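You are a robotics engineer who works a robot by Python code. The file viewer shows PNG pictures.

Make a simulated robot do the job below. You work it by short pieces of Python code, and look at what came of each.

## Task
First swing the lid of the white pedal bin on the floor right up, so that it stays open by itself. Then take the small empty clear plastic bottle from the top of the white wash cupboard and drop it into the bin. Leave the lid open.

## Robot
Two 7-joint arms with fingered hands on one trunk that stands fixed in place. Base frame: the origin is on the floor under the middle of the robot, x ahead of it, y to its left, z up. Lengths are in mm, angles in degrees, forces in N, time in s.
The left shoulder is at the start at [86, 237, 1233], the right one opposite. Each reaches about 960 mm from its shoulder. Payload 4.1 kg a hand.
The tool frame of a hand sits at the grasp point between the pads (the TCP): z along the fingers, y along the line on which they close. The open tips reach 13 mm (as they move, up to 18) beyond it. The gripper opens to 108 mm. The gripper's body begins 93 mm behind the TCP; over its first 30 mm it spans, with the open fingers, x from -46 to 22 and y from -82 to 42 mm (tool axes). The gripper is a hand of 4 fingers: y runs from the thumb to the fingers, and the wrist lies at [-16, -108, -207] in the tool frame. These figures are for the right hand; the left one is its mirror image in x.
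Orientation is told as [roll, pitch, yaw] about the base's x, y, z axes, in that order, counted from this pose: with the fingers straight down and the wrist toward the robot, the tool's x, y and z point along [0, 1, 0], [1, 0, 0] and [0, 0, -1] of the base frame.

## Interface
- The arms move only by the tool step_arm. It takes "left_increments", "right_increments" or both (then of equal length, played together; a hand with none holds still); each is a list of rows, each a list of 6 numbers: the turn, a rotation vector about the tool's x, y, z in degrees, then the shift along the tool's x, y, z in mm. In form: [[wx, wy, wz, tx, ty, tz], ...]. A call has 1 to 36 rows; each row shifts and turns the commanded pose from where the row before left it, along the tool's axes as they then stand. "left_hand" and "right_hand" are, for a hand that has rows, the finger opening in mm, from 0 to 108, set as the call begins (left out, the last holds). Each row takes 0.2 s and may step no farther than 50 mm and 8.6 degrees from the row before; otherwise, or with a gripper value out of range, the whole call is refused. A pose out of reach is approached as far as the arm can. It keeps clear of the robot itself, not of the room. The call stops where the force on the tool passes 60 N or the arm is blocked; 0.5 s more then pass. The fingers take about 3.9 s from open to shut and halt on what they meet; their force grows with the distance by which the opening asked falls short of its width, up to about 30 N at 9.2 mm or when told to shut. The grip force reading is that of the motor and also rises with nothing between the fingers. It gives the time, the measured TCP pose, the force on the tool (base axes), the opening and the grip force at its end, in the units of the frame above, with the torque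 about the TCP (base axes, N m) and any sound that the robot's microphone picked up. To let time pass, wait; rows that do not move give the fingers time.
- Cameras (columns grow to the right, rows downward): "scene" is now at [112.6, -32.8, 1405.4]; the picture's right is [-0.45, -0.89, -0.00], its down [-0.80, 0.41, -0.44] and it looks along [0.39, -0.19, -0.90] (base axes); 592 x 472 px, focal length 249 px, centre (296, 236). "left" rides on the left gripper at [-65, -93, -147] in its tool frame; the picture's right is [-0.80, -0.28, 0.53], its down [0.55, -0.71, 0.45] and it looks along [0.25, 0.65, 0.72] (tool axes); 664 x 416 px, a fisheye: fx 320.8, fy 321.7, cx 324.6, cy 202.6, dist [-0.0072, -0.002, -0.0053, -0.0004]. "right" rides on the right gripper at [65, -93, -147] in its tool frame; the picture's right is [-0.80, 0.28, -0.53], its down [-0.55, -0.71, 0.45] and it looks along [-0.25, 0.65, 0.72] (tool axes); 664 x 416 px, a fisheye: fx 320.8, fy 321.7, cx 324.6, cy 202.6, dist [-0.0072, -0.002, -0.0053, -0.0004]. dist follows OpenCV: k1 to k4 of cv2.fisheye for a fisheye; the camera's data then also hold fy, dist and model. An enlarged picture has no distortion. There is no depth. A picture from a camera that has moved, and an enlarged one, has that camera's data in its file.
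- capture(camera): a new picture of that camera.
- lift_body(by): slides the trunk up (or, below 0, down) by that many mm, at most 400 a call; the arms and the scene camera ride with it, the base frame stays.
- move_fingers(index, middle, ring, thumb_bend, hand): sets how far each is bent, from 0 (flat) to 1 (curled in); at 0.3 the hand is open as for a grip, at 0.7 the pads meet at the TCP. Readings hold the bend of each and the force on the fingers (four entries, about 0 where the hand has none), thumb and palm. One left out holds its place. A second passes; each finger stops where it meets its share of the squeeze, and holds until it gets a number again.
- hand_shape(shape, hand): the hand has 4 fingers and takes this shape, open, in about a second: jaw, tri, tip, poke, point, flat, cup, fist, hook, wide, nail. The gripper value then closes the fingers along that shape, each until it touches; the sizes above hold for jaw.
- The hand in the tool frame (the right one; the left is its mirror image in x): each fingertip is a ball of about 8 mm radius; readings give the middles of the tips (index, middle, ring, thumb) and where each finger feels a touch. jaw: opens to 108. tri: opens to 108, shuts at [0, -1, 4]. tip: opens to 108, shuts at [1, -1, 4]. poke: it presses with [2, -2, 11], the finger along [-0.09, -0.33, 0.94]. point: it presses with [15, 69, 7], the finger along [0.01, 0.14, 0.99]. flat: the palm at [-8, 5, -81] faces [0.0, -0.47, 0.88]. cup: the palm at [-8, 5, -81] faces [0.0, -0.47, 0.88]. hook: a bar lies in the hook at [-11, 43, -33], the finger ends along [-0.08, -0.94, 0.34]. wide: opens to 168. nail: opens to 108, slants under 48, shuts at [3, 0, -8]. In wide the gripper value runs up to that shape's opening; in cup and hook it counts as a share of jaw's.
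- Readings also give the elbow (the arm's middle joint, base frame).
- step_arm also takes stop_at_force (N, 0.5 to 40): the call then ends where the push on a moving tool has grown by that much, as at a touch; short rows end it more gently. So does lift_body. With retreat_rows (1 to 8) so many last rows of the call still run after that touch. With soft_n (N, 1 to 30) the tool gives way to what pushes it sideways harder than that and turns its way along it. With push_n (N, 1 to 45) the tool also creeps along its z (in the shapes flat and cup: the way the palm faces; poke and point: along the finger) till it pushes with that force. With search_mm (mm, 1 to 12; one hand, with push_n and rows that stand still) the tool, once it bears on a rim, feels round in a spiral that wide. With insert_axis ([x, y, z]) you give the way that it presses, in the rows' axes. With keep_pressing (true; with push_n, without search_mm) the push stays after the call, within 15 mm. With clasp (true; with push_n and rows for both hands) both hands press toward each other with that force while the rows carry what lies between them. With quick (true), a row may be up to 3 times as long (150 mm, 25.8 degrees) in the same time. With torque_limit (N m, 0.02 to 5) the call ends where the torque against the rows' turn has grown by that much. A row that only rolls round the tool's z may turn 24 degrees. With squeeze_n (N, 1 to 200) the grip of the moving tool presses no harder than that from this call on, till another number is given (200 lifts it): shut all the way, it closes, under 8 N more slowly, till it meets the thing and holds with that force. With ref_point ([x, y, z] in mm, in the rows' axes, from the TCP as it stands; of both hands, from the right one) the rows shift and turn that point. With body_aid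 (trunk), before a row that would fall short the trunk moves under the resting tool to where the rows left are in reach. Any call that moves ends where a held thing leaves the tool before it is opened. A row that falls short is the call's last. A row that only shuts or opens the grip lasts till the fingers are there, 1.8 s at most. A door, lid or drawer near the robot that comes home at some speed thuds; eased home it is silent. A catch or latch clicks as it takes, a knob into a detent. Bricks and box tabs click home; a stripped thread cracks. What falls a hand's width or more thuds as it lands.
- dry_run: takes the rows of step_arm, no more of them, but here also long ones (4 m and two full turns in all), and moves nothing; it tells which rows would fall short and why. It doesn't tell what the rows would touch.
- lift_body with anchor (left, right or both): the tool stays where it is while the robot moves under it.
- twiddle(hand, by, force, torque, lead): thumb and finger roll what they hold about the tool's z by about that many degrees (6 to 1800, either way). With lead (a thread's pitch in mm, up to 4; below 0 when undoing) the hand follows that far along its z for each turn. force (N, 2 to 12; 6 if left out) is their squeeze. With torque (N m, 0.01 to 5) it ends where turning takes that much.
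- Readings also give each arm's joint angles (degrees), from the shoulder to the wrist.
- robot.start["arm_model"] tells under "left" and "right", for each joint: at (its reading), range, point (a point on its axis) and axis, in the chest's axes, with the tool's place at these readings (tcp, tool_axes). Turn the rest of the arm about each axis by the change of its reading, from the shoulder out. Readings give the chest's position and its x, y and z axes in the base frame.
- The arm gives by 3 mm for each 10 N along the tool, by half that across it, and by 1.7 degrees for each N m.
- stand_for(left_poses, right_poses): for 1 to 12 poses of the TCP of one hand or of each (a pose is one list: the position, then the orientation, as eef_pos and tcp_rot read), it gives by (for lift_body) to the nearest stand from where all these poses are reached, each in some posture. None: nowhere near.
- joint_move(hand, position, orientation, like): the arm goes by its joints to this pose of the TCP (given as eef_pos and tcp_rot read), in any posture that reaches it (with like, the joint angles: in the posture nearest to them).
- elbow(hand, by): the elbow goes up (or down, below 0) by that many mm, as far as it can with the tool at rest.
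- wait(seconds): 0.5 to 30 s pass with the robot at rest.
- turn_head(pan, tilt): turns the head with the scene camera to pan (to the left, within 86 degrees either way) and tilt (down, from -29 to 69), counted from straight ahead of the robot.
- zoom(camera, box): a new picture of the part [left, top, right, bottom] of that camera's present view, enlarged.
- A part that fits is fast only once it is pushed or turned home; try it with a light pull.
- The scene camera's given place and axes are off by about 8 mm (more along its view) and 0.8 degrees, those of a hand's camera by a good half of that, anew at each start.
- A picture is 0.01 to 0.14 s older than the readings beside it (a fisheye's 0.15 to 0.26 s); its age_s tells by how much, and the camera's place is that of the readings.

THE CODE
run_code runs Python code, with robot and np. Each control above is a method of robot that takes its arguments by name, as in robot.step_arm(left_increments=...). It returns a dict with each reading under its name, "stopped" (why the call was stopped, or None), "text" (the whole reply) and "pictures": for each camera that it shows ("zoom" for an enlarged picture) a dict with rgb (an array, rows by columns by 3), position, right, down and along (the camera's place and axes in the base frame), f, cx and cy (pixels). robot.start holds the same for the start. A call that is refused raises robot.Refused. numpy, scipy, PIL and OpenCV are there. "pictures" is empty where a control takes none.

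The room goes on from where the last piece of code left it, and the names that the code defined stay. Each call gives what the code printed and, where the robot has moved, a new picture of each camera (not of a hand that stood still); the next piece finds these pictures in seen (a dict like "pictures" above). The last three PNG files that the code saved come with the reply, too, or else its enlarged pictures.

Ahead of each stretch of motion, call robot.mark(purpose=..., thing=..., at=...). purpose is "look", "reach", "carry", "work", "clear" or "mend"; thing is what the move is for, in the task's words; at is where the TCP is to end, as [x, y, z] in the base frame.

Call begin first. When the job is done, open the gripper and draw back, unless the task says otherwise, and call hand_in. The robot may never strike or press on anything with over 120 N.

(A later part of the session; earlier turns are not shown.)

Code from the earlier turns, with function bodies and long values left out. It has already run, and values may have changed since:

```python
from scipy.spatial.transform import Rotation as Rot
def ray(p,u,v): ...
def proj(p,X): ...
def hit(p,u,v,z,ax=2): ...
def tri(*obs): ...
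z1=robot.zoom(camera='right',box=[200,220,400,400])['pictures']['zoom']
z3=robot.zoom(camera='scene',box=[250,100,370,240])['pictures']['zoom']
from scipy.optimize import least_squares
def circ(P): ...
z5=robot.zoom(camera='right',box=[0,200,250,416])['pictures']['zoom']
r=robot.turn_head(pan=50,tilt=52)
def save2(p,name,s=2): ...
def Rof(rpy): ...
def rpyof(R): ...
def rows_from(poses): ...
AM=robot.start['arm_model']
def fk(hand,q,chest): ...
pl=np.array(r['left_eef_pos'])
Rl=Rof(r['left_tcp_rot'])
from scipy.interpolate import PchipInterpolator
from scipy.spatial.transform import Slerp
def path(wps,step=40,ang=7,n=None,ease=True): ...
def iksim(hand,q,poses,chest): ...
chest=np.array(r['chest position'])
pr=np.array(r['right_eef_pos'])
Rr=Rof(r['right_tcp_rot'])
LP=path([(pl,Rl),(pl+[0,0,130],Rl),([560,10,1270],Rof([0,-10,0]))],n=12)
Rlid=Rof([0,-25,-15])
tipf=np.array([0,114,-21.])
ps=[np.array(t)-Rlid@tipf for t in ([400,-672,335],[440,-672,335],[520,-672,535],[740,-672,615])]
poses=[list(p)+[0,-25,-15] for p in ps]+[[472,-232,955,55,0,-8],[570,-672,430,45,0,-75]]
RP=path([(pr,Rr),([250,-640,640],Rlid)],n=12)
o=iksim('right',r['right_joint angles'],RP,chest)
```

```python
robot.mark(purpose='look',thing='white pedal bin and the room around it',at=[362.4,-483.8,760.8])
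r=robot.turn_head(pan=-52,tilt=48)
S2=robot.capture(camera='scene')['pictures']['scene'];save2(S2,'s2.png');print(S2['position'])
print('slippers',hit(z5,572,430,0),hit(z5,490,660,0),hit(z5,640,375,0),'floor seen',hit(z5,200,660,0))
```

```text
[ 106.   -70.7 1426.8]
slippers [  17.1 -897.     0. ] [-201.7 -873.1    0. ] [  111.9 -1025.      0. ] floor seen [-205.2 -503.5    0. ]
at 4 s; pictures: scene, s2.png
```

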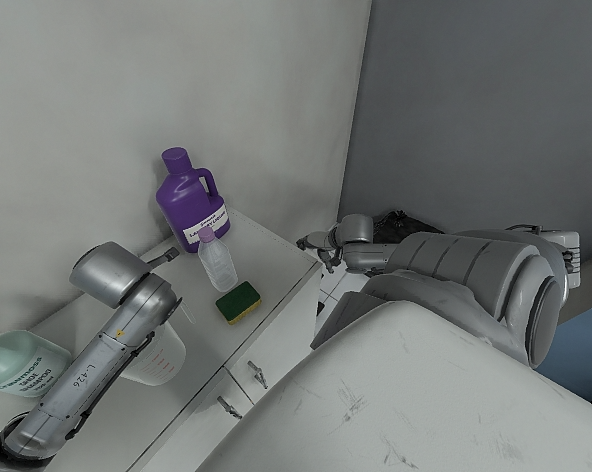

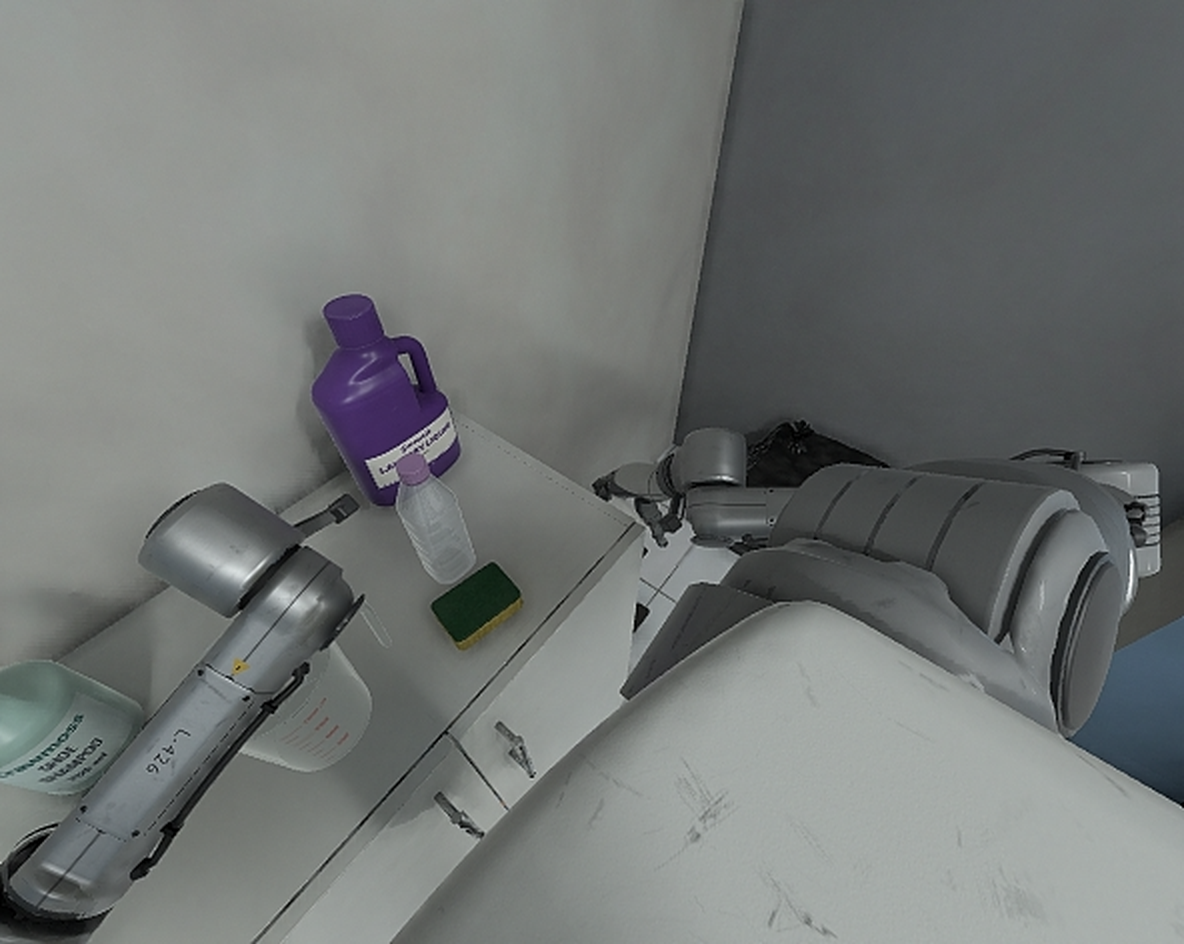

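```python
for p in [(557,326),(591,308),(591,403),(540,368)]:
    print(p,[hit(S2,*p,z) for z in (0,400,850)])
za=robot.zoom(camera='scene',box=[470,200,592,420])['pictures']['zoom']
zb=robot.zoom(camera='scene',box=[180,215,280,330])['pictures']['zoom']
zc=robot.zoom(camera='right',box=[0,300,200,416])['pictures']['zoom']
```

```text
(557, 326) [array([ -737.9, -1457.3,     0. ]), array([ -501.3, -1068.6,   400. ]), array([-235.2, -631.2,  850. ])]
(591, 308) [array([ -894.9, -1721. ,     0. ]), array([ -614.3, -1258.4,   400. ]), array([-298.6, -737.9,  850. ])]
(591, 403) [array([ -890.6, -1100.4,     0. ]), array([-611.2, -811.7,  400. ]), array([-296.9, -487. ,  850. ])]
(540, 368) [array([ -681.9, -1131.9,     0. ]), array([-461. , -834.4,  400. ]), array([-212.5, -499.7,  850. ])]
at 4 s; pictures: 044_zoom.png, 045_zoom.png, 046_zoom.png
```

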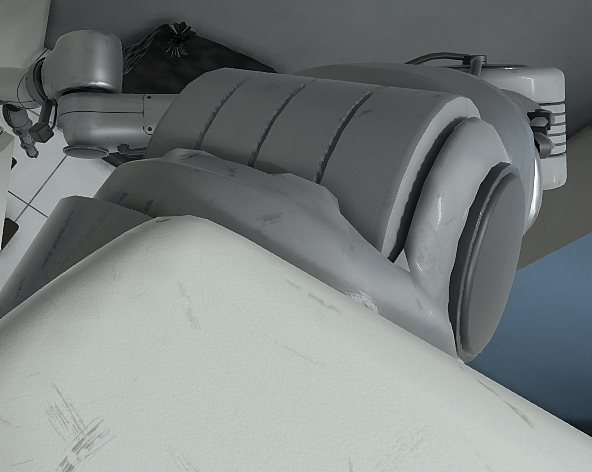

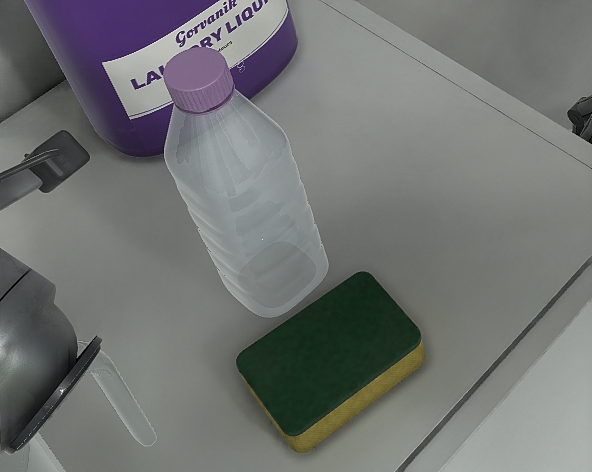

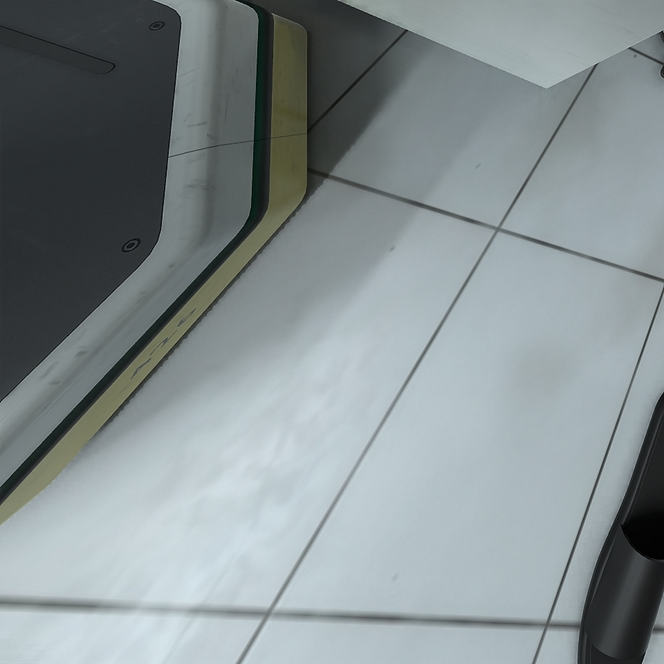

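```python
def st(r,h='right'): return np.array(r[h+'_eef_pos']),Rof(r[h+'_tcp_rot'])
def show(r,h='right'):
    print('stopped',r['stopped'],'t',r['t'])
    for k in ('eef_pos','tcp_rot','contact_force','grip_width','gripper_force','finger forces','fingertips','joint angles','elbow'): print(' ',h,k,r.get(h+'_'+k))
    print('  chest',r.get('chest position'),{k:v for k,v in r.items() if k not in robot.start})
pl,Rl=st(r,'left');pr,Rr=st(r)
LP=path([(pl,Rl),(pl+[0,0,130],Rl),([550,10,1290],Rof([0,-10,0]))],n=13)
RP=path([(pr,Rr),([280,-645,660],Rlid)],n=13)
print(robot.dry_run(left_increments=rows_from(LP),right_increments=rows_from(RP))['text'])
robot.mark(purpose='reach',thing='lid of the white pedal bin',at=[280,-645,660])
r=robot.step_arm(left_increments=rows_from(LP),right_increments=rows_from(RP))
show(r,'left');show(r)
```

```text
every row is in reach
left fingertips at the last pose, as now bent (base frame): [[610.0, 3.0, 1298.0], [610.0, 22.0, 1297.0], [610.0, 40.0, 1302.0], [489.0, 19.0, 1278.0]]
right fingertips at the last pose, as now bent (base frame): [[335.0, -651.0, 684.0], [331.0, -669.0, 684.0], [325.0, -686.0, 688.0], [224.0, -637.0, 634.0]]
stopped None t 7.7
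  left eef_pos [551.4, 11.6, 1288.6]
  left tcp_rot [-0.1, -10.2, 0.0]
  left contact_force [0.3, 0.2, 0.0]
  left grip_width 107.6
  left gripper_force 0.1
  left finger forces [0.0, 0.0, 0.1, 0.0, 0.0, 0.0]
  left fingertips [[-8.9, 61.5, 4.5], [9.4, 62.1, 4.1], [28.7, 62.3, 0.4], [7.0, -61.2, 2.6]]
  left joint angles [106.5, 48.8, -64.0, 127.6, 73.0, -100.2, 99.5]
  left elbow [414.5, 367.9, 1409.0]
  chest [2.4, -2.2, 1226.0] {"left joints allow a turn about the tool's z of": [250.0, -120.0], "right joints allow a turn about the tool's z of": [280.0, -260.0]}
stopped None t 7.7
  right eef_pos [277.2, -645.7, 661.4]
  right tcp_rot [-0.2, -25.0, -14.9]
  right contact_force [-0.6, 0.7, 0.2]
  right grip_width 108.1
  right gripper_force 0.0
  right finger forces [0.0, 0.0, 0.1, 0.0, 0.0, 0.0]
  right fingertips [[8.9, 60.8, 4.0], [-10.1, 61.8, 4.1], [-27.6, 62.1, 0.4], [-7.0, -60.8, 1.9]]
  right joint angles [-39.1, 36.0, 5.4, 89.9, 15.7, 6.3, 25.9]
  right elbow [-145.2, -447.8, 983.9]
  chest [2.4, -2.2, 1226.0] {"left joints allow a turn about the tool's z of": [250.0, -120.0], "right joints allow a turn about the tool's z of": [280.0, -260.0]}
at 8 s; pictures: scene, right, left
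```

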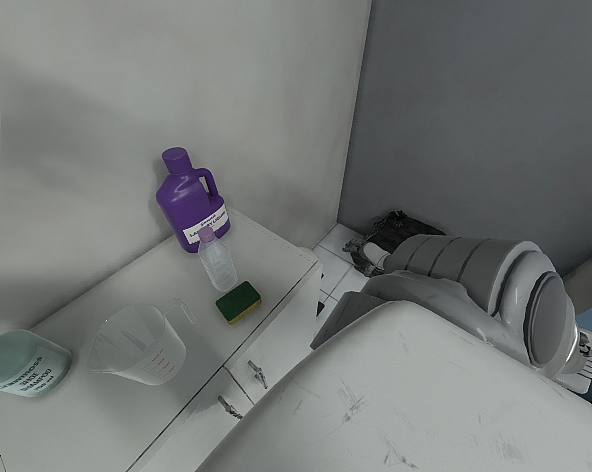

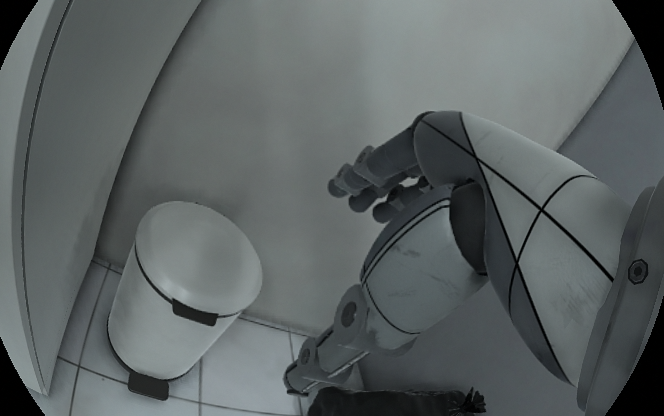

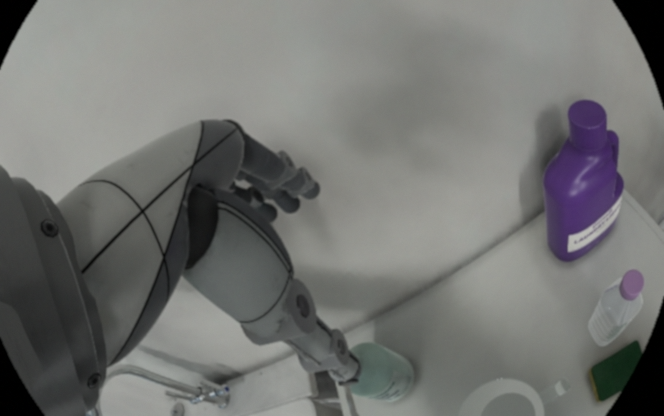

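```python
R1=seen['right'];L1=seen['left'];S3=seen['scene']
zr1=robot.zoom(camera='right',box=[85,190,290,410])['pictures']['zoom']
zl1=robot.zoom(camera='left',box=[570,255,660,400])['pictures']['zoom']
zs3=robot.zoom(camera='scene',box=[70,215,280,400])['pictures']['zoom']
```

```text
at 8 s; pictures: 050_zoom.png, 051_zoom.png, 052_zoom.png
```

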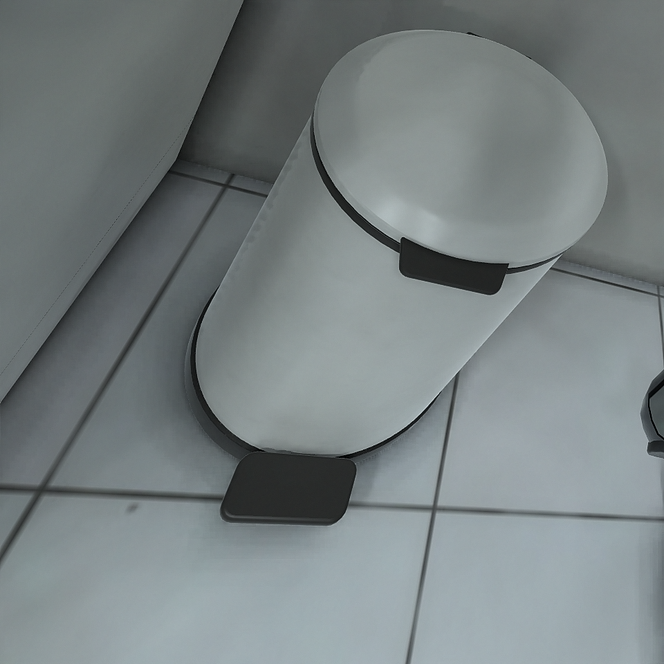

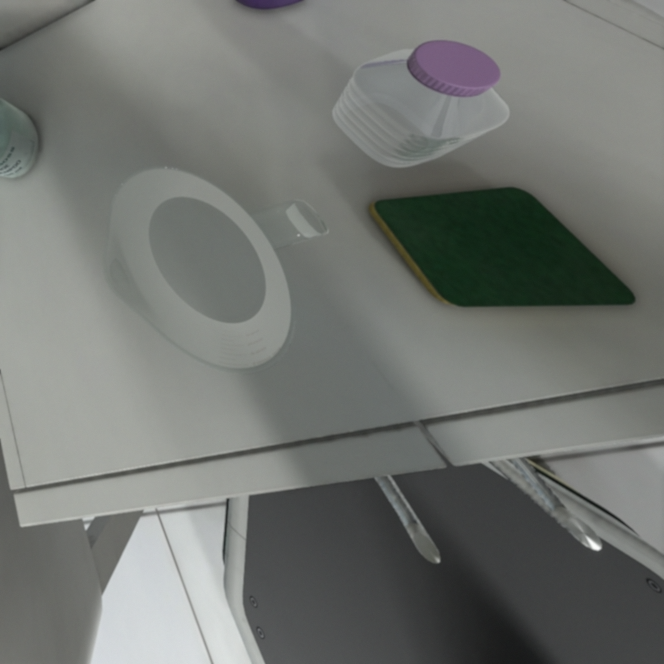

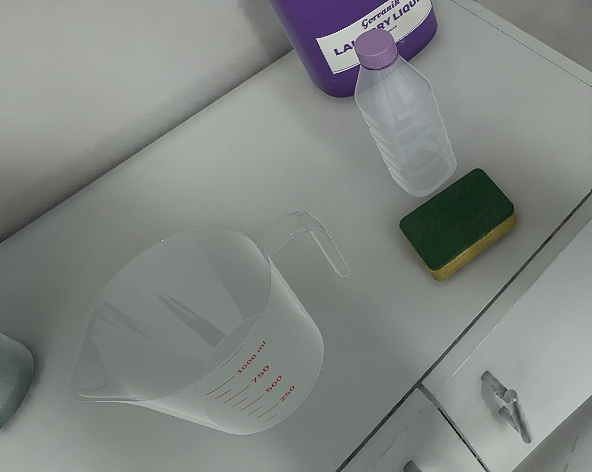

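```python
print('cap top',tri((zl1,455,64),(zb,195,69),(z3,276,101)))
print('sponge c',tri((zl1,372,202),(zb,234,360),(z3,224,348)),tri((zl1,520,186),(zb,364,268),(z3,340,318)),tri((zl1,640,304),(zb,424,338),(z3,369,390)))
print('door gap',tri((zl1,420,423),(zs3,420,384)))
print('jug handle top',tri((zl1,300,218),(zs3,305,220)))
print('door handle',tri((zl1,590,538),(zs3,513,397)))
print('tab left root',tri((z1,309,334),(zr1,402,237)),'tab left front',tri((z1,302,378),(zr1,399,275)))
print('pedal',tri((z1,118,448),(zr1,218,520)),tri((z1,209,490),(zr1,341,524)))
print('floor spot',tri((z1,59,401),(zr1,132,509)))
print('hinge',tri((z1,487,92),(zr1,532,57)))
print('wall',hit(zr1,233,177,0),hit(zr1,657,288,0),hit(S3,337,222,0))
```

```text
cap top (array([ 485.6, -236.4, 1031.2]), [5.6, 2.5, 3.3])
sponge c (array([ 441.7, -172.4,  857.5]), [6.5, 2.3, 4.4]) (array([ 426. , -265.7,  856.9]), [7.6, 2.6, 5.1]) (array([ 361.4, -254.2,  854.3]), [7.2, 2.3, 5.0])
door gap (array([327.4, -89.2, 821.5]), [4.3, 4.3])
jug handle top (array([ 443.6, -105.5,  956.1]), [6.8, 6.8])
door handle (array([ 267.8, -136.6,  775.3]), [4.3, 4.3])
tab left root (array([ 452.2, -630.2,  357.7]), [1.1, 1.1]) tab left front (array([ 426.9, -636.7,  354.2]), [2.1, 2.1])
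pedal (array([ 397.7, -623.8,   37. ]), [1.6, 1.6]) (array([ 399.3, -717.8,   31.6]), [1.4, 1.4])
floor spot (array([ 417.4, -565.8,   -5. ]), [1.6, 1.6])
hinge (array([ 694.1, -701.7,  364.9]), [0.1, 0.1])
wall [ 743.4 -503.8    0. ] [  742.1 -1109.      0. ] [  722.  -1403.6     0. ]
at 8 s; pictures: none, as the robot has not moved
```

```python
robot.mark(purpose='reach',thing='lid of the white pedal bin',at=[277,-646,411])
r=robot.lift_body(by=-250)
show(r,'left');show(r)
if not r['stopped']:
    r=robot.hand_shape(shape='flat',hand='right');show(r)
```

```text
stopped None t 11.3
  left eef_pos [550.2, 12.2, 1039.3]
  left tcp_rot [-0.1, -10.2, 0.0]
  left contact_force [1.1, -0.4, -0.5]
  left grip_width 107.6
  left gripper_force 0.1
  left finger forces [0.0, 0.0, 0.0, 0.0, 0.1, 0.0]
  left fingertips [[-8.9, 61.5, 4.5], [9.4, 62.1, 4.1], [28.7, 62.3, 0.4], [7.0, -61.2, 2.6]]
  left joint angles [106.5, 48.8, -64.0, 127.7, 72.9, -100.2, 99.6]
  left elbow [414.4, 367.9, 1158.5]
  chest [2.2, -0.9, 976.7] {}
stopped None t 11.3
  right eef_pos [275.8, -645.2, 412.2]
  right tcp_rot [-0.2, -25.0, -14.9]
  right contact_force [-0.5, -0.7, -0.8]
  right grip_width 108.1
  right gripper_force 0.1
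  right finger forces [0.0, 0.0, 0.1, 0.0, 0.0, 0.1]
  right fingertips [[8.9, 60.8, 4.0], [-10.1, 61.8, 4.1], [-27.6, 62.1, 0.4], [-7.0, -60.8, 1.9]]
  right joint angles [-39.0, 36.1, 5.3, 89.9, 16.3, 6.3, 25.3]
  right elbow [-147.8, -448.8, 731.0]
  chest [2.2, -0.9, 976.7] {}
stopped None t 12.2
  right eef_pos [275.8, -645.2, 411.8]
  right tcp_rot [-0.2, -25.0, -14.9]
  right contact_force [-0.6, 0.0, 0.9]
  right grip_width 0.0
  right gripper_force 0.1
  right finger forces [0.1, 0.0, 0.1, 0.0, 0.0, 0.0]
  right fingertips [[12.9, 101.2, -23.1], [-12.4, 109.7, -16.0], [-35.5, 98.9, -20.8], [13.4, 50.0, -26.9]]
  right joint angles [-39.0, 36.1, 5.3, 89.8, 16.3, 6.4, 25.3]
  right elbow [-147.8, -448.8, 731.0]
  chest [2.2, -1.0, 976.7] {}
at 12 s; pictures: scene, right, left
```

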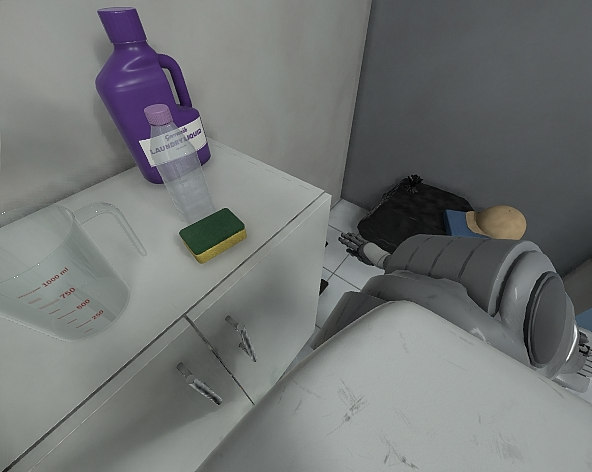

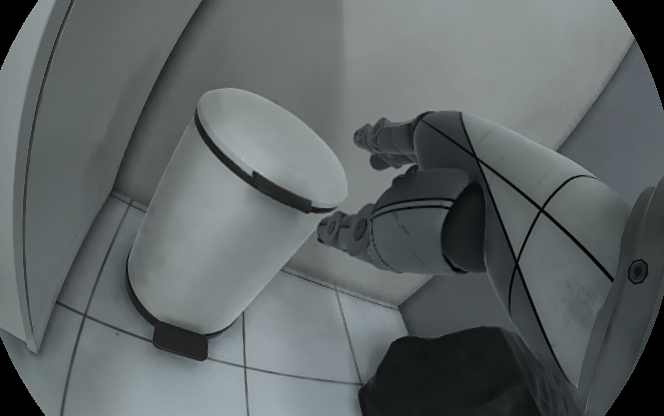

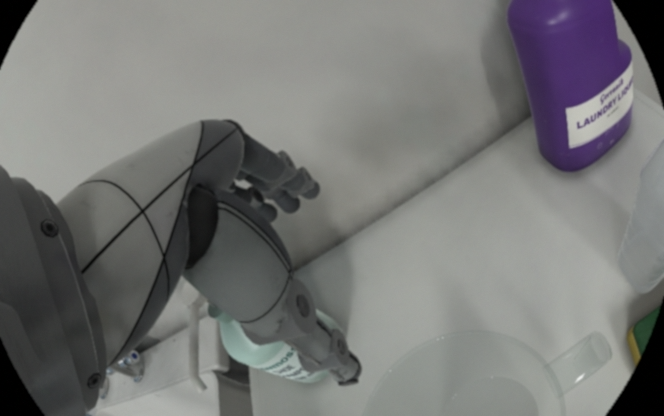

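```python
R2=seen['right'];L2=seen['left'];S4=seen['scene']
c=robot.capture(camera='right');print({k:v for k,v in c.items() if k!='pictures'})
zr2=robot.zoom(camera='right',box=[185,70,385,240])['pictures']['zoom']
zs4=robot.zoom(camera='scene',box=[310,205,400,295])['pictures']['zoom']
zs5=robot.zoom(camera='scene',box=[120,90,260,270])['pictures']['zoom']
```

```text
{'stopped': None, 'text': 'taken', 'taken': ''}
at 12 s; pictures: 057_zoom.png, 058_zoom.png, 059_zoom.png
```

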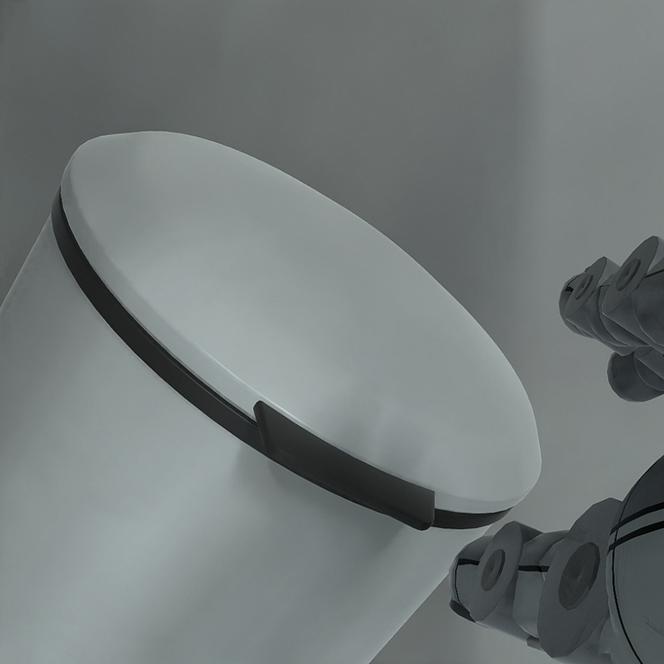

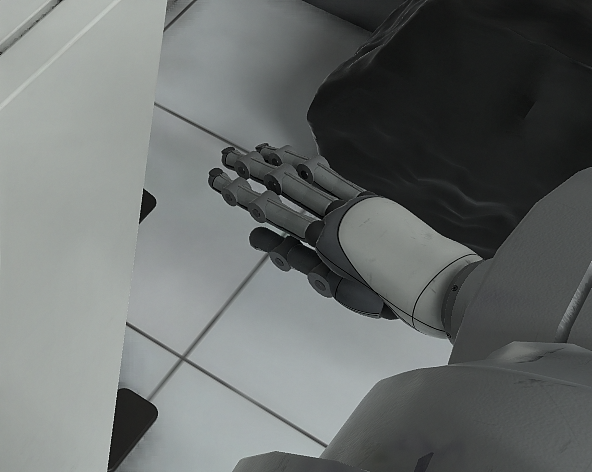

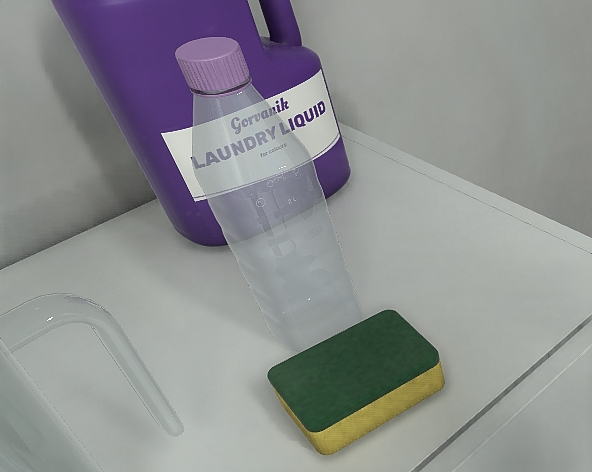

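```python
print('L root',tri((z1,309,334),(zr1,402,237),(zr2,260,400)))
print('L front',tri((z1,302,378),(zr1,399,274),(zr2,271,447)))
print('R root',tri((zr1,508,264),(zr2,435,491)))
print('R front',tri((zr1,497,295),(zr2,433,526)))
rim1=[(314,125),(322,162),(345,200),(380,231),(525,266),(560,254),(590,228)]
for z in (348,352,356): print(z,circ([hit(zr1,*p,z) for p in rim1]), circ([hit(zr2,*p,z) for p in [(61,195),(80,250),(130,312),(200,378),(250,415),(450,511),(490,513),(515,505)]]))
print('hinge',hit(zr1,468,33,365),hit(zr1,532,57,365))
print('cap',tri((zl1,455,64),(zb,195,69),(z3,276,101),(zs5,207,52)))
pr,Rr=st(r)
tips=np.array(r['right_fingertips']);TB=pr+tips@Rr.T;print(TB)
print([proj(zr2,t) for t in TB]);print([proj(zs4,t) for t in TB]);print('tab in scene',hit(zs4,158,200,356))
```

```text
L root (array([ 451.3, -630. ,  359.6]), [0.9, 1.5, 0.9])
L front (array([ 425.2, -635.3,  358.8]), [1.9, 2.3, 0.4])
R root (array([ 447.2, -705.3,  362.3]), [0.6, 0.6])
R front (array([ 421.1, -699.9,  362.2]), [0.3, 0.3])
348 (array([ 574.2, -669.7]), np.float64(126.85757288732626)) (array([ 583.6, -673.4]), np.float64(129.43017069842764))
352 (array([ 570.1, -668.5]), np.float64(125.61448055133971)) (array([ 572.8, -670.2]), np.float64(126.16585365685442))
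356 (array([ 565.9, -667.3]), np.float64(124.37138821535117)) (array([ 561.9, -666.9]), np.float64(122.90153661527678))
hinge [ 689.2 -633.5  365. ] [ 694.  -701.7  365. ]
cap (array([ 484.2, -235.8, 1033.8]), [6.2, 2.5, 2.6, 1.8])
[[ 358.4 -653.7  475.5]
 [ 362.2 -681.   472.7]
 [ 344.8 -700.2  472.6]
 [ 312.1 -640.9  457.3]]
[array([594.5, 279.5]), array([659.1, 337.3]), array([734. , 405.9]), array([554.5, 408.6])]
[array([208.5, 175.6]), array([223.1, 153.6]), array([257.3, 149.2]), array([251.9, 233.6])]
tab in scene [ 420.2 -704.6  356. ]
at 12 s; pictures: none, as the robot has not moved
```

```python
print('thumb',tri((zr2,472,578),(zs4,262,238)),'index',tri((zr2,582,303),(zs4,216,178)))
Rlid=Rof([0,-28,-10]);tipm=np.array([-12.5,114,-21.])
goal=np.array([408,-678,336])-Rlid@tipm
mid=np.array([388,-678,365])-Rlid@tipm
RP=path([(pr,Rr),(mid,Rlid),(goal,Rlid)],step=28)
print(robot.dry_run(right_increments=rows_from(RP+[(goal+[28,0,0],Rlid)]))['text'])
robot.mark(purpose='reach',thing='lid of the white pedal bin',at=[float(x) for x in goal])
r=robot.step_arm(right_increments=rows_from(RP));show(r)
pr,Rr=st(r);tips=np.array(r['right_fingertips']);TB=pr+tips@Rr.T;print(goal,TB)
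zr3=robot.zoom(camera='right',box=[280,50,440,210])['pictures']['zoom']
print([proj(zr3,t) for t in TB],[proj(zr3,t) for t in ([425.2,-635.3,358.8],[421.1,-699.9,362.2])])
```

```text
thumb (array([ 316.7, -664.8,  414.7]), [8.7, 8.7]) index (array([ 354.8, -655.7,  471.1]), [2.5, 2.5])
every row is in reach
right fingertips at the last pose, as now bent (base frame): [[430.0, -650.0, 332.0], [437.0, -677.0, 330.0], [422.0, -697.0, 329.0], [385.0, -642.0, 312.0]]
stopped None t 14.4
  right eef_pos [322.1, -648.9, 264.5]
  right tcp_rot [0.3, -28.0, -10.2]
  right contact_force [0.2, 0.7, 0.5]
  right grip_width 0.0
  right gripper_force 0.0
  right finger forces [0.0, 0.0, 0.0, 0.0, 0.1, 0.0]
  right fingertips [[12.3, 101.5, -23.4], [-11.5, 114.2, -20.8], [-34.4, 105.2, -24.8], [14.6, 53.6, -29.9]]
  right joint angles [-12.9, 34.9, -16.5, 40.4, 22.0, 37.8, 23.4]
  right elbow [14.4, -448.4, 659.7]
  chest [2.6, -1.1, 976.7] {"right joints allow a turn about the tool's z of": [230.0, -20.0]}
[ 320.8 -649.9  263.9] [[ 401.6 -650.8  332.9]
 [ 409.7 -676.5  336.4]
 [ 396.  -697.3  335.6]
 [ 357.4 -640.6  316.1]]
[array([333.2, 363.4]), array([424.9, 406.4]), array([514.8, 486.5]), array([289.5, 492.5])] [array([329.4, 179.4]), array([563.2, 353.3])]
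at 14 s; pictures: scene, right, 062_zoom.png
```

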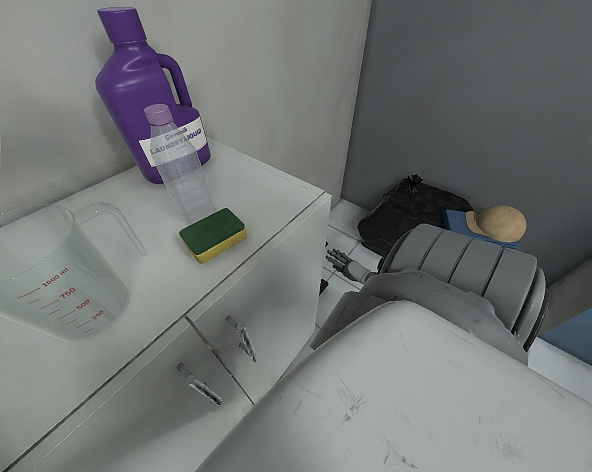

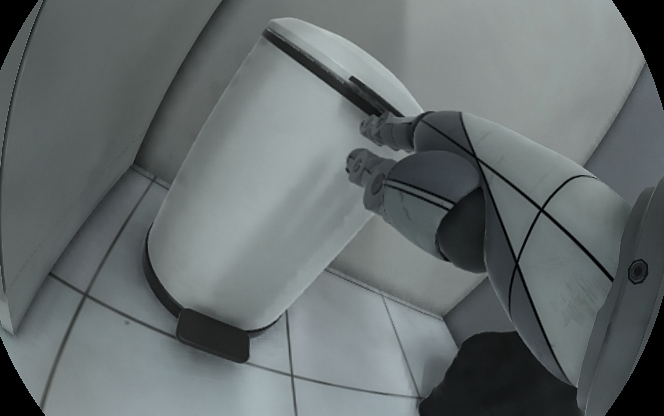

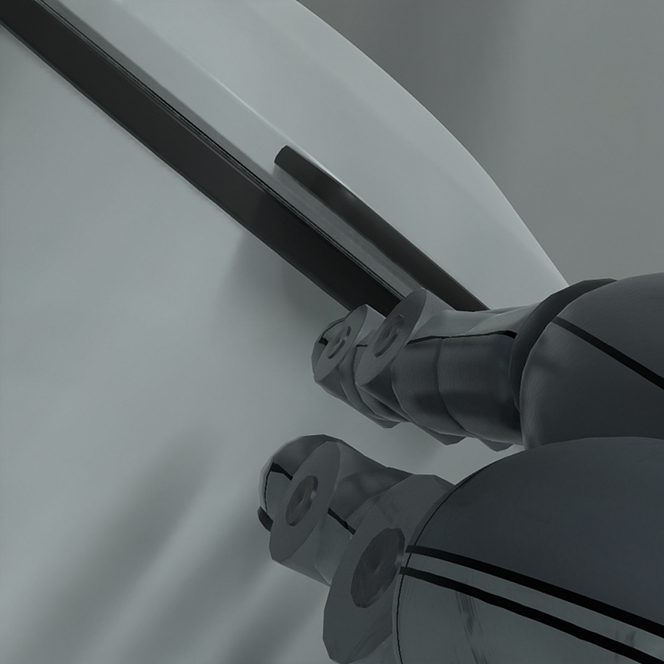

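```python
print('L root',tri((z1,309,334),(zr1,402,237),(zr2,260,400),(zr3,286,146)))
tipm=tips[1].copy()
H=np.array([702,356.])
def arc(th,rho,n=-8.5,y=-674):
    t=np.radians(th);return np.array([H[0]-rho*np.cos(t)+n*np.sin(t),y,H[1]+rho*np.sin(t)+n*np.cos(t)])
pts=[[417,-675.5,336.5],[426,-674.5,337],[431.5,-674,339],[433,-674,343],[433,-674,349]]
ths=[2,4.5,8,12,17,22,27,32,37,42,47,52,56,59,60]
pts+=[arc(t,269-5*min(1,t/30)) for t in ths]
RP=[(pr,Rr)]+[(np.array(p)-Rr@tipm,Rr) for p in pts]
d=robot.dry_run(right_increments=rows_from(RP));print(d['text'])
if 'every row is in reach' in d['text']:
    robot.mark(purpose='work',thing='lid of the white pedal bin',at=[float(x) for x in RP[-1][0]])
    r=robot.step_arm(right_increments=rows_from(RP));show(r)
    pr,Rr=st(r);tips=np.array(r['right_fingertips']);TB=pr+tips@Rr.T;print(TB)
    zr4=robot.zoom(camera='right',box=[130,60,470,410])['pictures']['zoom']
    zr4b=robot.zoom(camera='right',box=[290,70,430,210])['pictures']['zoom']
```

```text
L root (array([ 451.5, -630.4,  359.2]), [0.7, 1.7, 0.9, 0.7])
every row is in reach
right fingertips at the last pose, as now bent (base frame): [[554.0, -648.0, 577.0], [562.0, -673.0, 581.0], [548.0, -694.0, 580.0], [510.0, -638.0, 560.0]]
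stopped None t 18.9
  right eef_pos [475.7, -644.7, 507.4]
  right tcp_rot [0.5, -28.0, -10.2]
  right contact_force [0.1, 0.8, 0.9]
  right grip_width 0.0
  right gripper_force 0.1
  right finger forces [0.0, 0.3, 0.0, 0.0, 0.0, 0.0]
  right fingertips [[12.3, 101.5, -23.4], [-10.6, 116.5, -24.1], [-34.4, 105.2, -24.8], [14.6, 53.6, -29.9]]
  right joint angles [-21.3, 47.8, 1.0, 92.5, 17.4, -8.1, 33.1]
  right elbow [-28.9, -517.2, 732.4]
  chest [2.9, -2.3, 976.3] {"right joints allow a turn about the tool's z of": [250.0, -280.0]}
[[ 555.2 -646.7  575.8]
 [ 563.9 -671.6  583.3]
 [ 549.7 -693.2  578.4]
 [ 510.9 -636.5  559.1]]
at 19 s; pictures: scene, right, 066_zoom.png, 067_zoom.png
```

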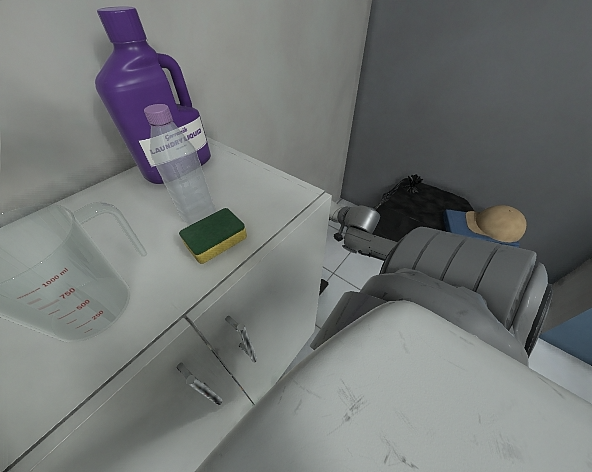

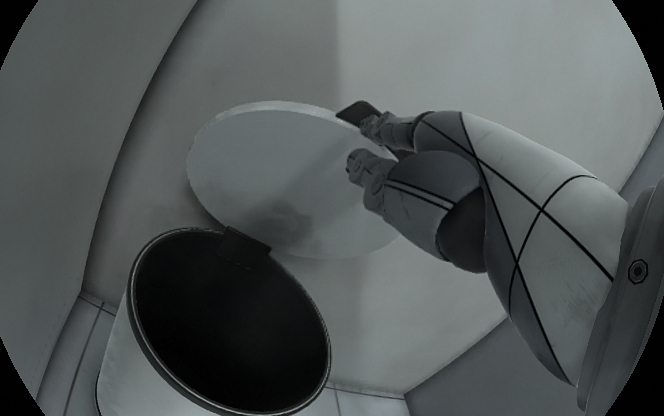

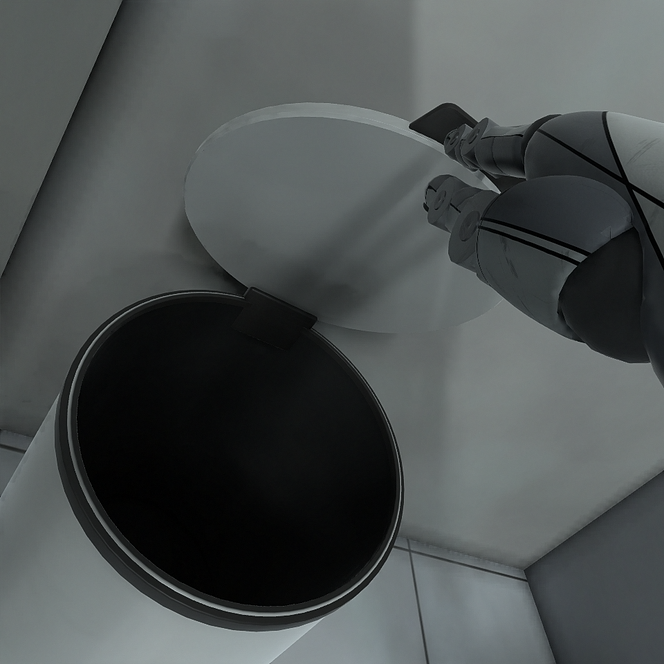

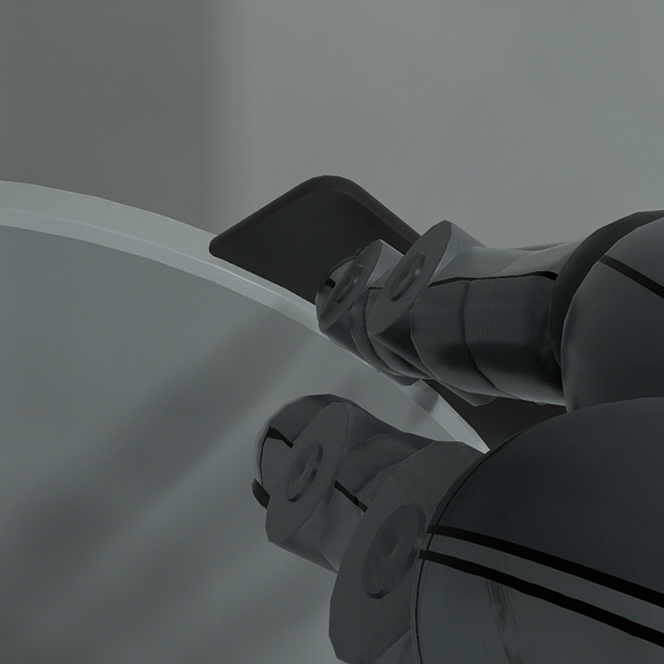

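```python
print('wall',hit(zr4,400,545,0),hit(zr4,526,575,0),hit(zr4,10,445,0))
print('rim',circ([hit(zr4,*p,353) for p in [(73,420),(90,490),(140,555),(200,597),(270,615),(340,590),(385,540),(402,475),(380,405),(340,355),(200,293),(140,303),(90,350)]]))
print('hinge block',hit(zr4,251,287,365),hit(zr4,317,317,365))
print('tab root',hit(zr4b,210,248,-630.4,1),'front',hit(zr4b,330,170,-635.3,1))
ths=[61.5,64.5,69,74,79,83.5,87,89.5,91,92]
RP=[(pr,Rr)]+[(arc(t,264,y=-672)-Rr@tips[1],Rr) for t in ths]
d=robot.dry_run(right_increments=rows_from(RP));print(d['text'])
if 'every row is in reach' in d['text']:
    robot.mark(purpose='work',thing='lid of the white pedal bin',at=[float(x) for x in RP[-1][0]])
    r=robot.step_arm(right_increments=rows_from(RP));show(r)
    pr,Rr=st(r);tips=np.array(r['right_fingertips']);TB=pr+tips@Rr.T;print(TB)
    import time;time.sleep(1)
    zr5=robot.zoom(camera='right',box=[130,60,470,410])['pictures']['zoom']
    zr5b=robot.zoom(camera='right',box=[290,70,430,210])['pictures']['zoom']
```

```text
wall [  734.9 -1091.3     0. ] [  740.6 -1404.8     0. ] [ 732.5 -520.2    0. ]
rim (array([ 567.9, -667.1]), np.float64(118.34984261521063))
hinge block [ 683.7 -632.3  365. ] [ 685.5 -700.6  365. ]
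tab root [ 582.  -630.4  569.6] front [ 569.6 -635.3  592.9]
every row is in reach
right fingertips at the last pose, as now bent (base frame): [[693.0, -648.0, 614.0], [702.0, -673.0, 622.0], [687.0, -695.0, 618.0], [648.0, -638.0, 597.0]]
stopped None t 21.4
  right eef_pos [613.1, -646.2, 545.9]
  right tcp_rot [0.5, -28.0, -10.2]
  right contact_force [0.1, 0.2, 0.3]
  right grip_width 0.0
  right gripper_force 0.0
  right finger forces [0.1, 0.0, 0.0, 0.0, 0.0, 0.0]
  right fingertips [[12.3, 101.5, -23.4], [-10.2, 113.7, -20.7], [-34.4, 105.2, -24.8], [14.6, 53.6, -29.9]]
  right joint angles [-0.9, 51.6, -7.9, 82.0, 22.1, -14.9, 33.1]
  right elbow [96.6, -539.4, 737.1]
  chest [2.7, -1.0, 975.9] {"right joints allow a turn about the tool's z of": [210.0, -300.0]}
[[ 692.6 -648.2  614.3]
 [ 700.5 -672.5  617.5]
 [ 687.1 -694.7  616.9]
 [ 648.3 -638.   597.6]]
at 21 s; pictures: scene, right, 071_zoom.png, 072_zoom.png
```

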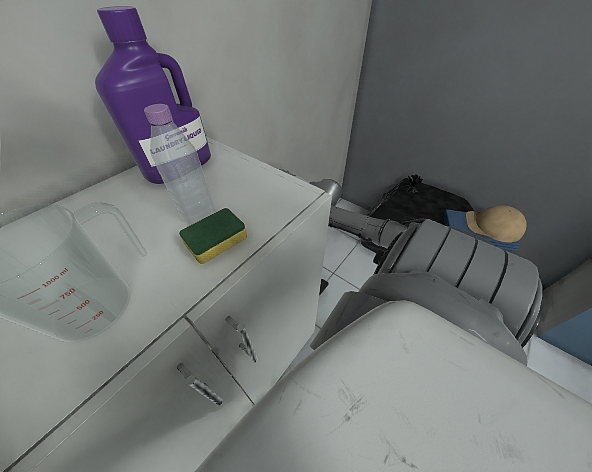

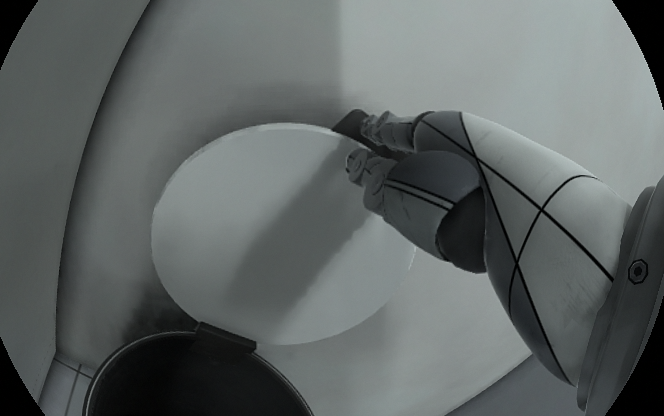

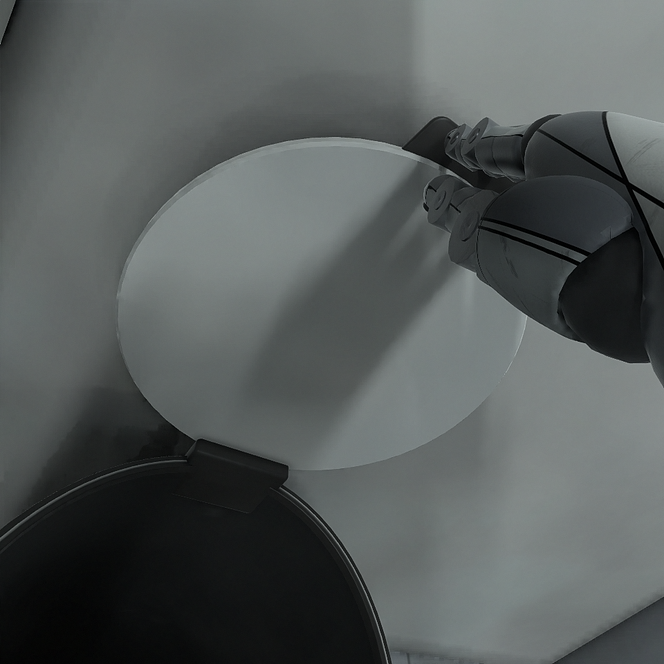

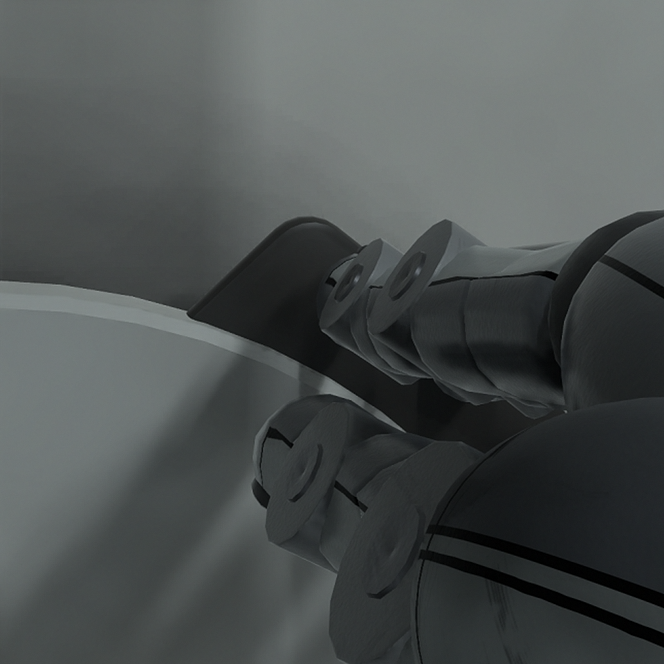

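```python
print('tab root',hit(zr5b,188,315,-630.4,1),'front',hit(zr5b,305,210,-635.3,1))
def lidfit(p,pts,th0):
    def res(x):
        t=np.radians(x[0]);u=np.array([-np.cos(t),0,np.sin(t)]);n=np.array([np.sin(t),0,np.cos(t)])
        C=np.array([698,x[1],357])+x[2]*u-2*n;out=[]
        for q in pts:
            o,d=ray(p,*q);X=o+d*((C-o)@n)/(d@n);out.append(np.linalg.norm(X-C)-124)
        return out
    s=least_squares(res,[th0,-668,128]);return s.x,s.fun
print(lidfit(zr5,[(400,153),(330,145),(260,153),(190,190),(140,245),(120,310),(135,380),(180,430),(320,470),(400,455),(470,410),(515,355)],93))
print(lidfit(zr4,[(400,133),(320,117),(250,122),(200,160),(185,205),(205,255),(240,283),(380,333),(450,326),(500,300)],60))
print('hinge',tri((zr4,251,287),(zr5,199,439)),tri((zr4,317,317),(zr5,289,466)))
time.sleep(1)
zr5c=robot.zoom(camera='right',box=[290,70,430,210])['pictures']['zoom']
```

```text
tab root [ 699.  -630.4  597.4] front [ 698.1 -635.3  622.3]
(array([  90.6, -671.2,  117.9]), array([ 2.7,  2.1,  2.9,  1. , -0. , -0.4,  0.9,  1.8,  3.5,  3.9, -0.5,
        2.1]))
(array([  61.8, -670. ,  115.1]), array([ 2.8,  2. ,  3. , -0.8,  1. ,  5.2,  0.7,  2.7,  2.4,  4.4]))
hinge (array([ 693.6, -635.7,  358.6]), [1.2, 1.2]) (array([ 692.6, -704.4,  360.6]), [0.9, 0.9])
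at 21 s; pictures: 074_zoom.png
```

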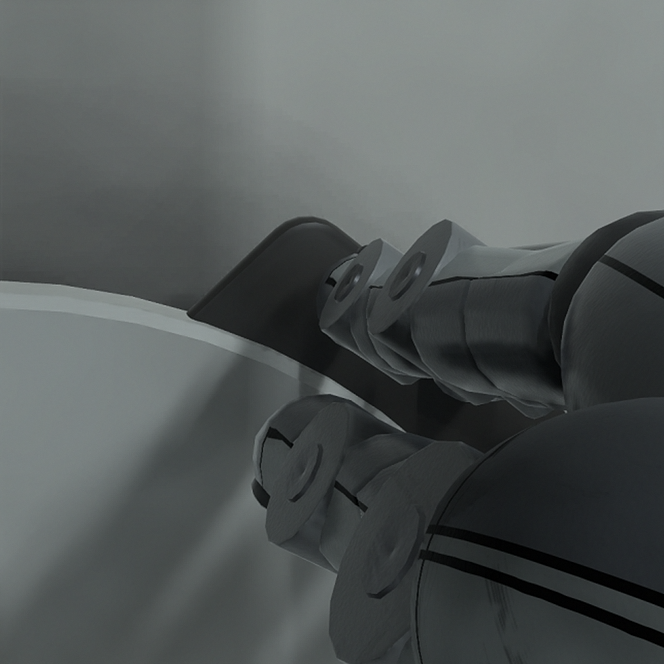

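```python
RP=[(pr,Rr)]+[(pr+np.array([2.0*i,0,-0.15*i]),Rr) for i in range(1,13)]
robot.mark(purpose='work',thing='lid of the white pedal bin',at=[float(x) for x in RP[-1][0]])
r=robot.step_arm(right_increments=rows_from(RP),stop_at_force=1.5);show(r)
pr,Rr=st(r);tips=np.array(r['right_fingertips']);TB=pr+tips@Rr.T;print(TB)
time.sleep(0.5)
zr6=robot.zoom(camera='right',box=[130,60,470,410])['pictures']['zoom']
zr6b=robot.zoom(camera='right',box=[290,70,430,210])['pictures']['zoom']
```

```text
stopped stopped in row 8 (right hand): the force on the tool changed by as much as was asked; the commanded pose now lies on the row's line, as far along as the tool got t 23.4
  right eef_pos [625.3, -645.7, 545.1]
  right tcp_rot [0.3, -28.2, -10.3]
  right contact_force [-0.9, -0.2, -0.3]
  right grip_width 0.0
  right gripper_force 0.1
  right finger forces [0.0, 1.0, 0.0, 0.1, 0.0, 0.0]
  right fingertips [[12.3, 101.5, -23.4], [-12.3, 114.6, -21.1], [-34.4, 105.2, -24.8], [14.6, 53.6, -29.9]]
  right joint angles [1.1, 51.4, -9.0, 80.0, 22.6, -14.6, 32.6]
  right elbow [106.8, -534.3, 732.1]
  chest [2.7, -1.0, 975.9] {'right_touch': [None, [-10.5, 119.9, -16.8], None, None], "right joints allow a turn about the tool's z of": [200.0, -110.0], 'stopped in row 8 (right hand)': "the force on the tool changed by as much as was asked; the commanded pose now lies on the row's line, as far along as the tool got"}
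[[ 704.6 -647.7  613.7]
 [ 712.7 -674.2  617.8]
 [ 698.9 -694.2  616.5]
 [ 660.4 -637.4  596.8]]
at 23 s; pictures: scene, right, 076_zoom.png, 077_zoom.png
```

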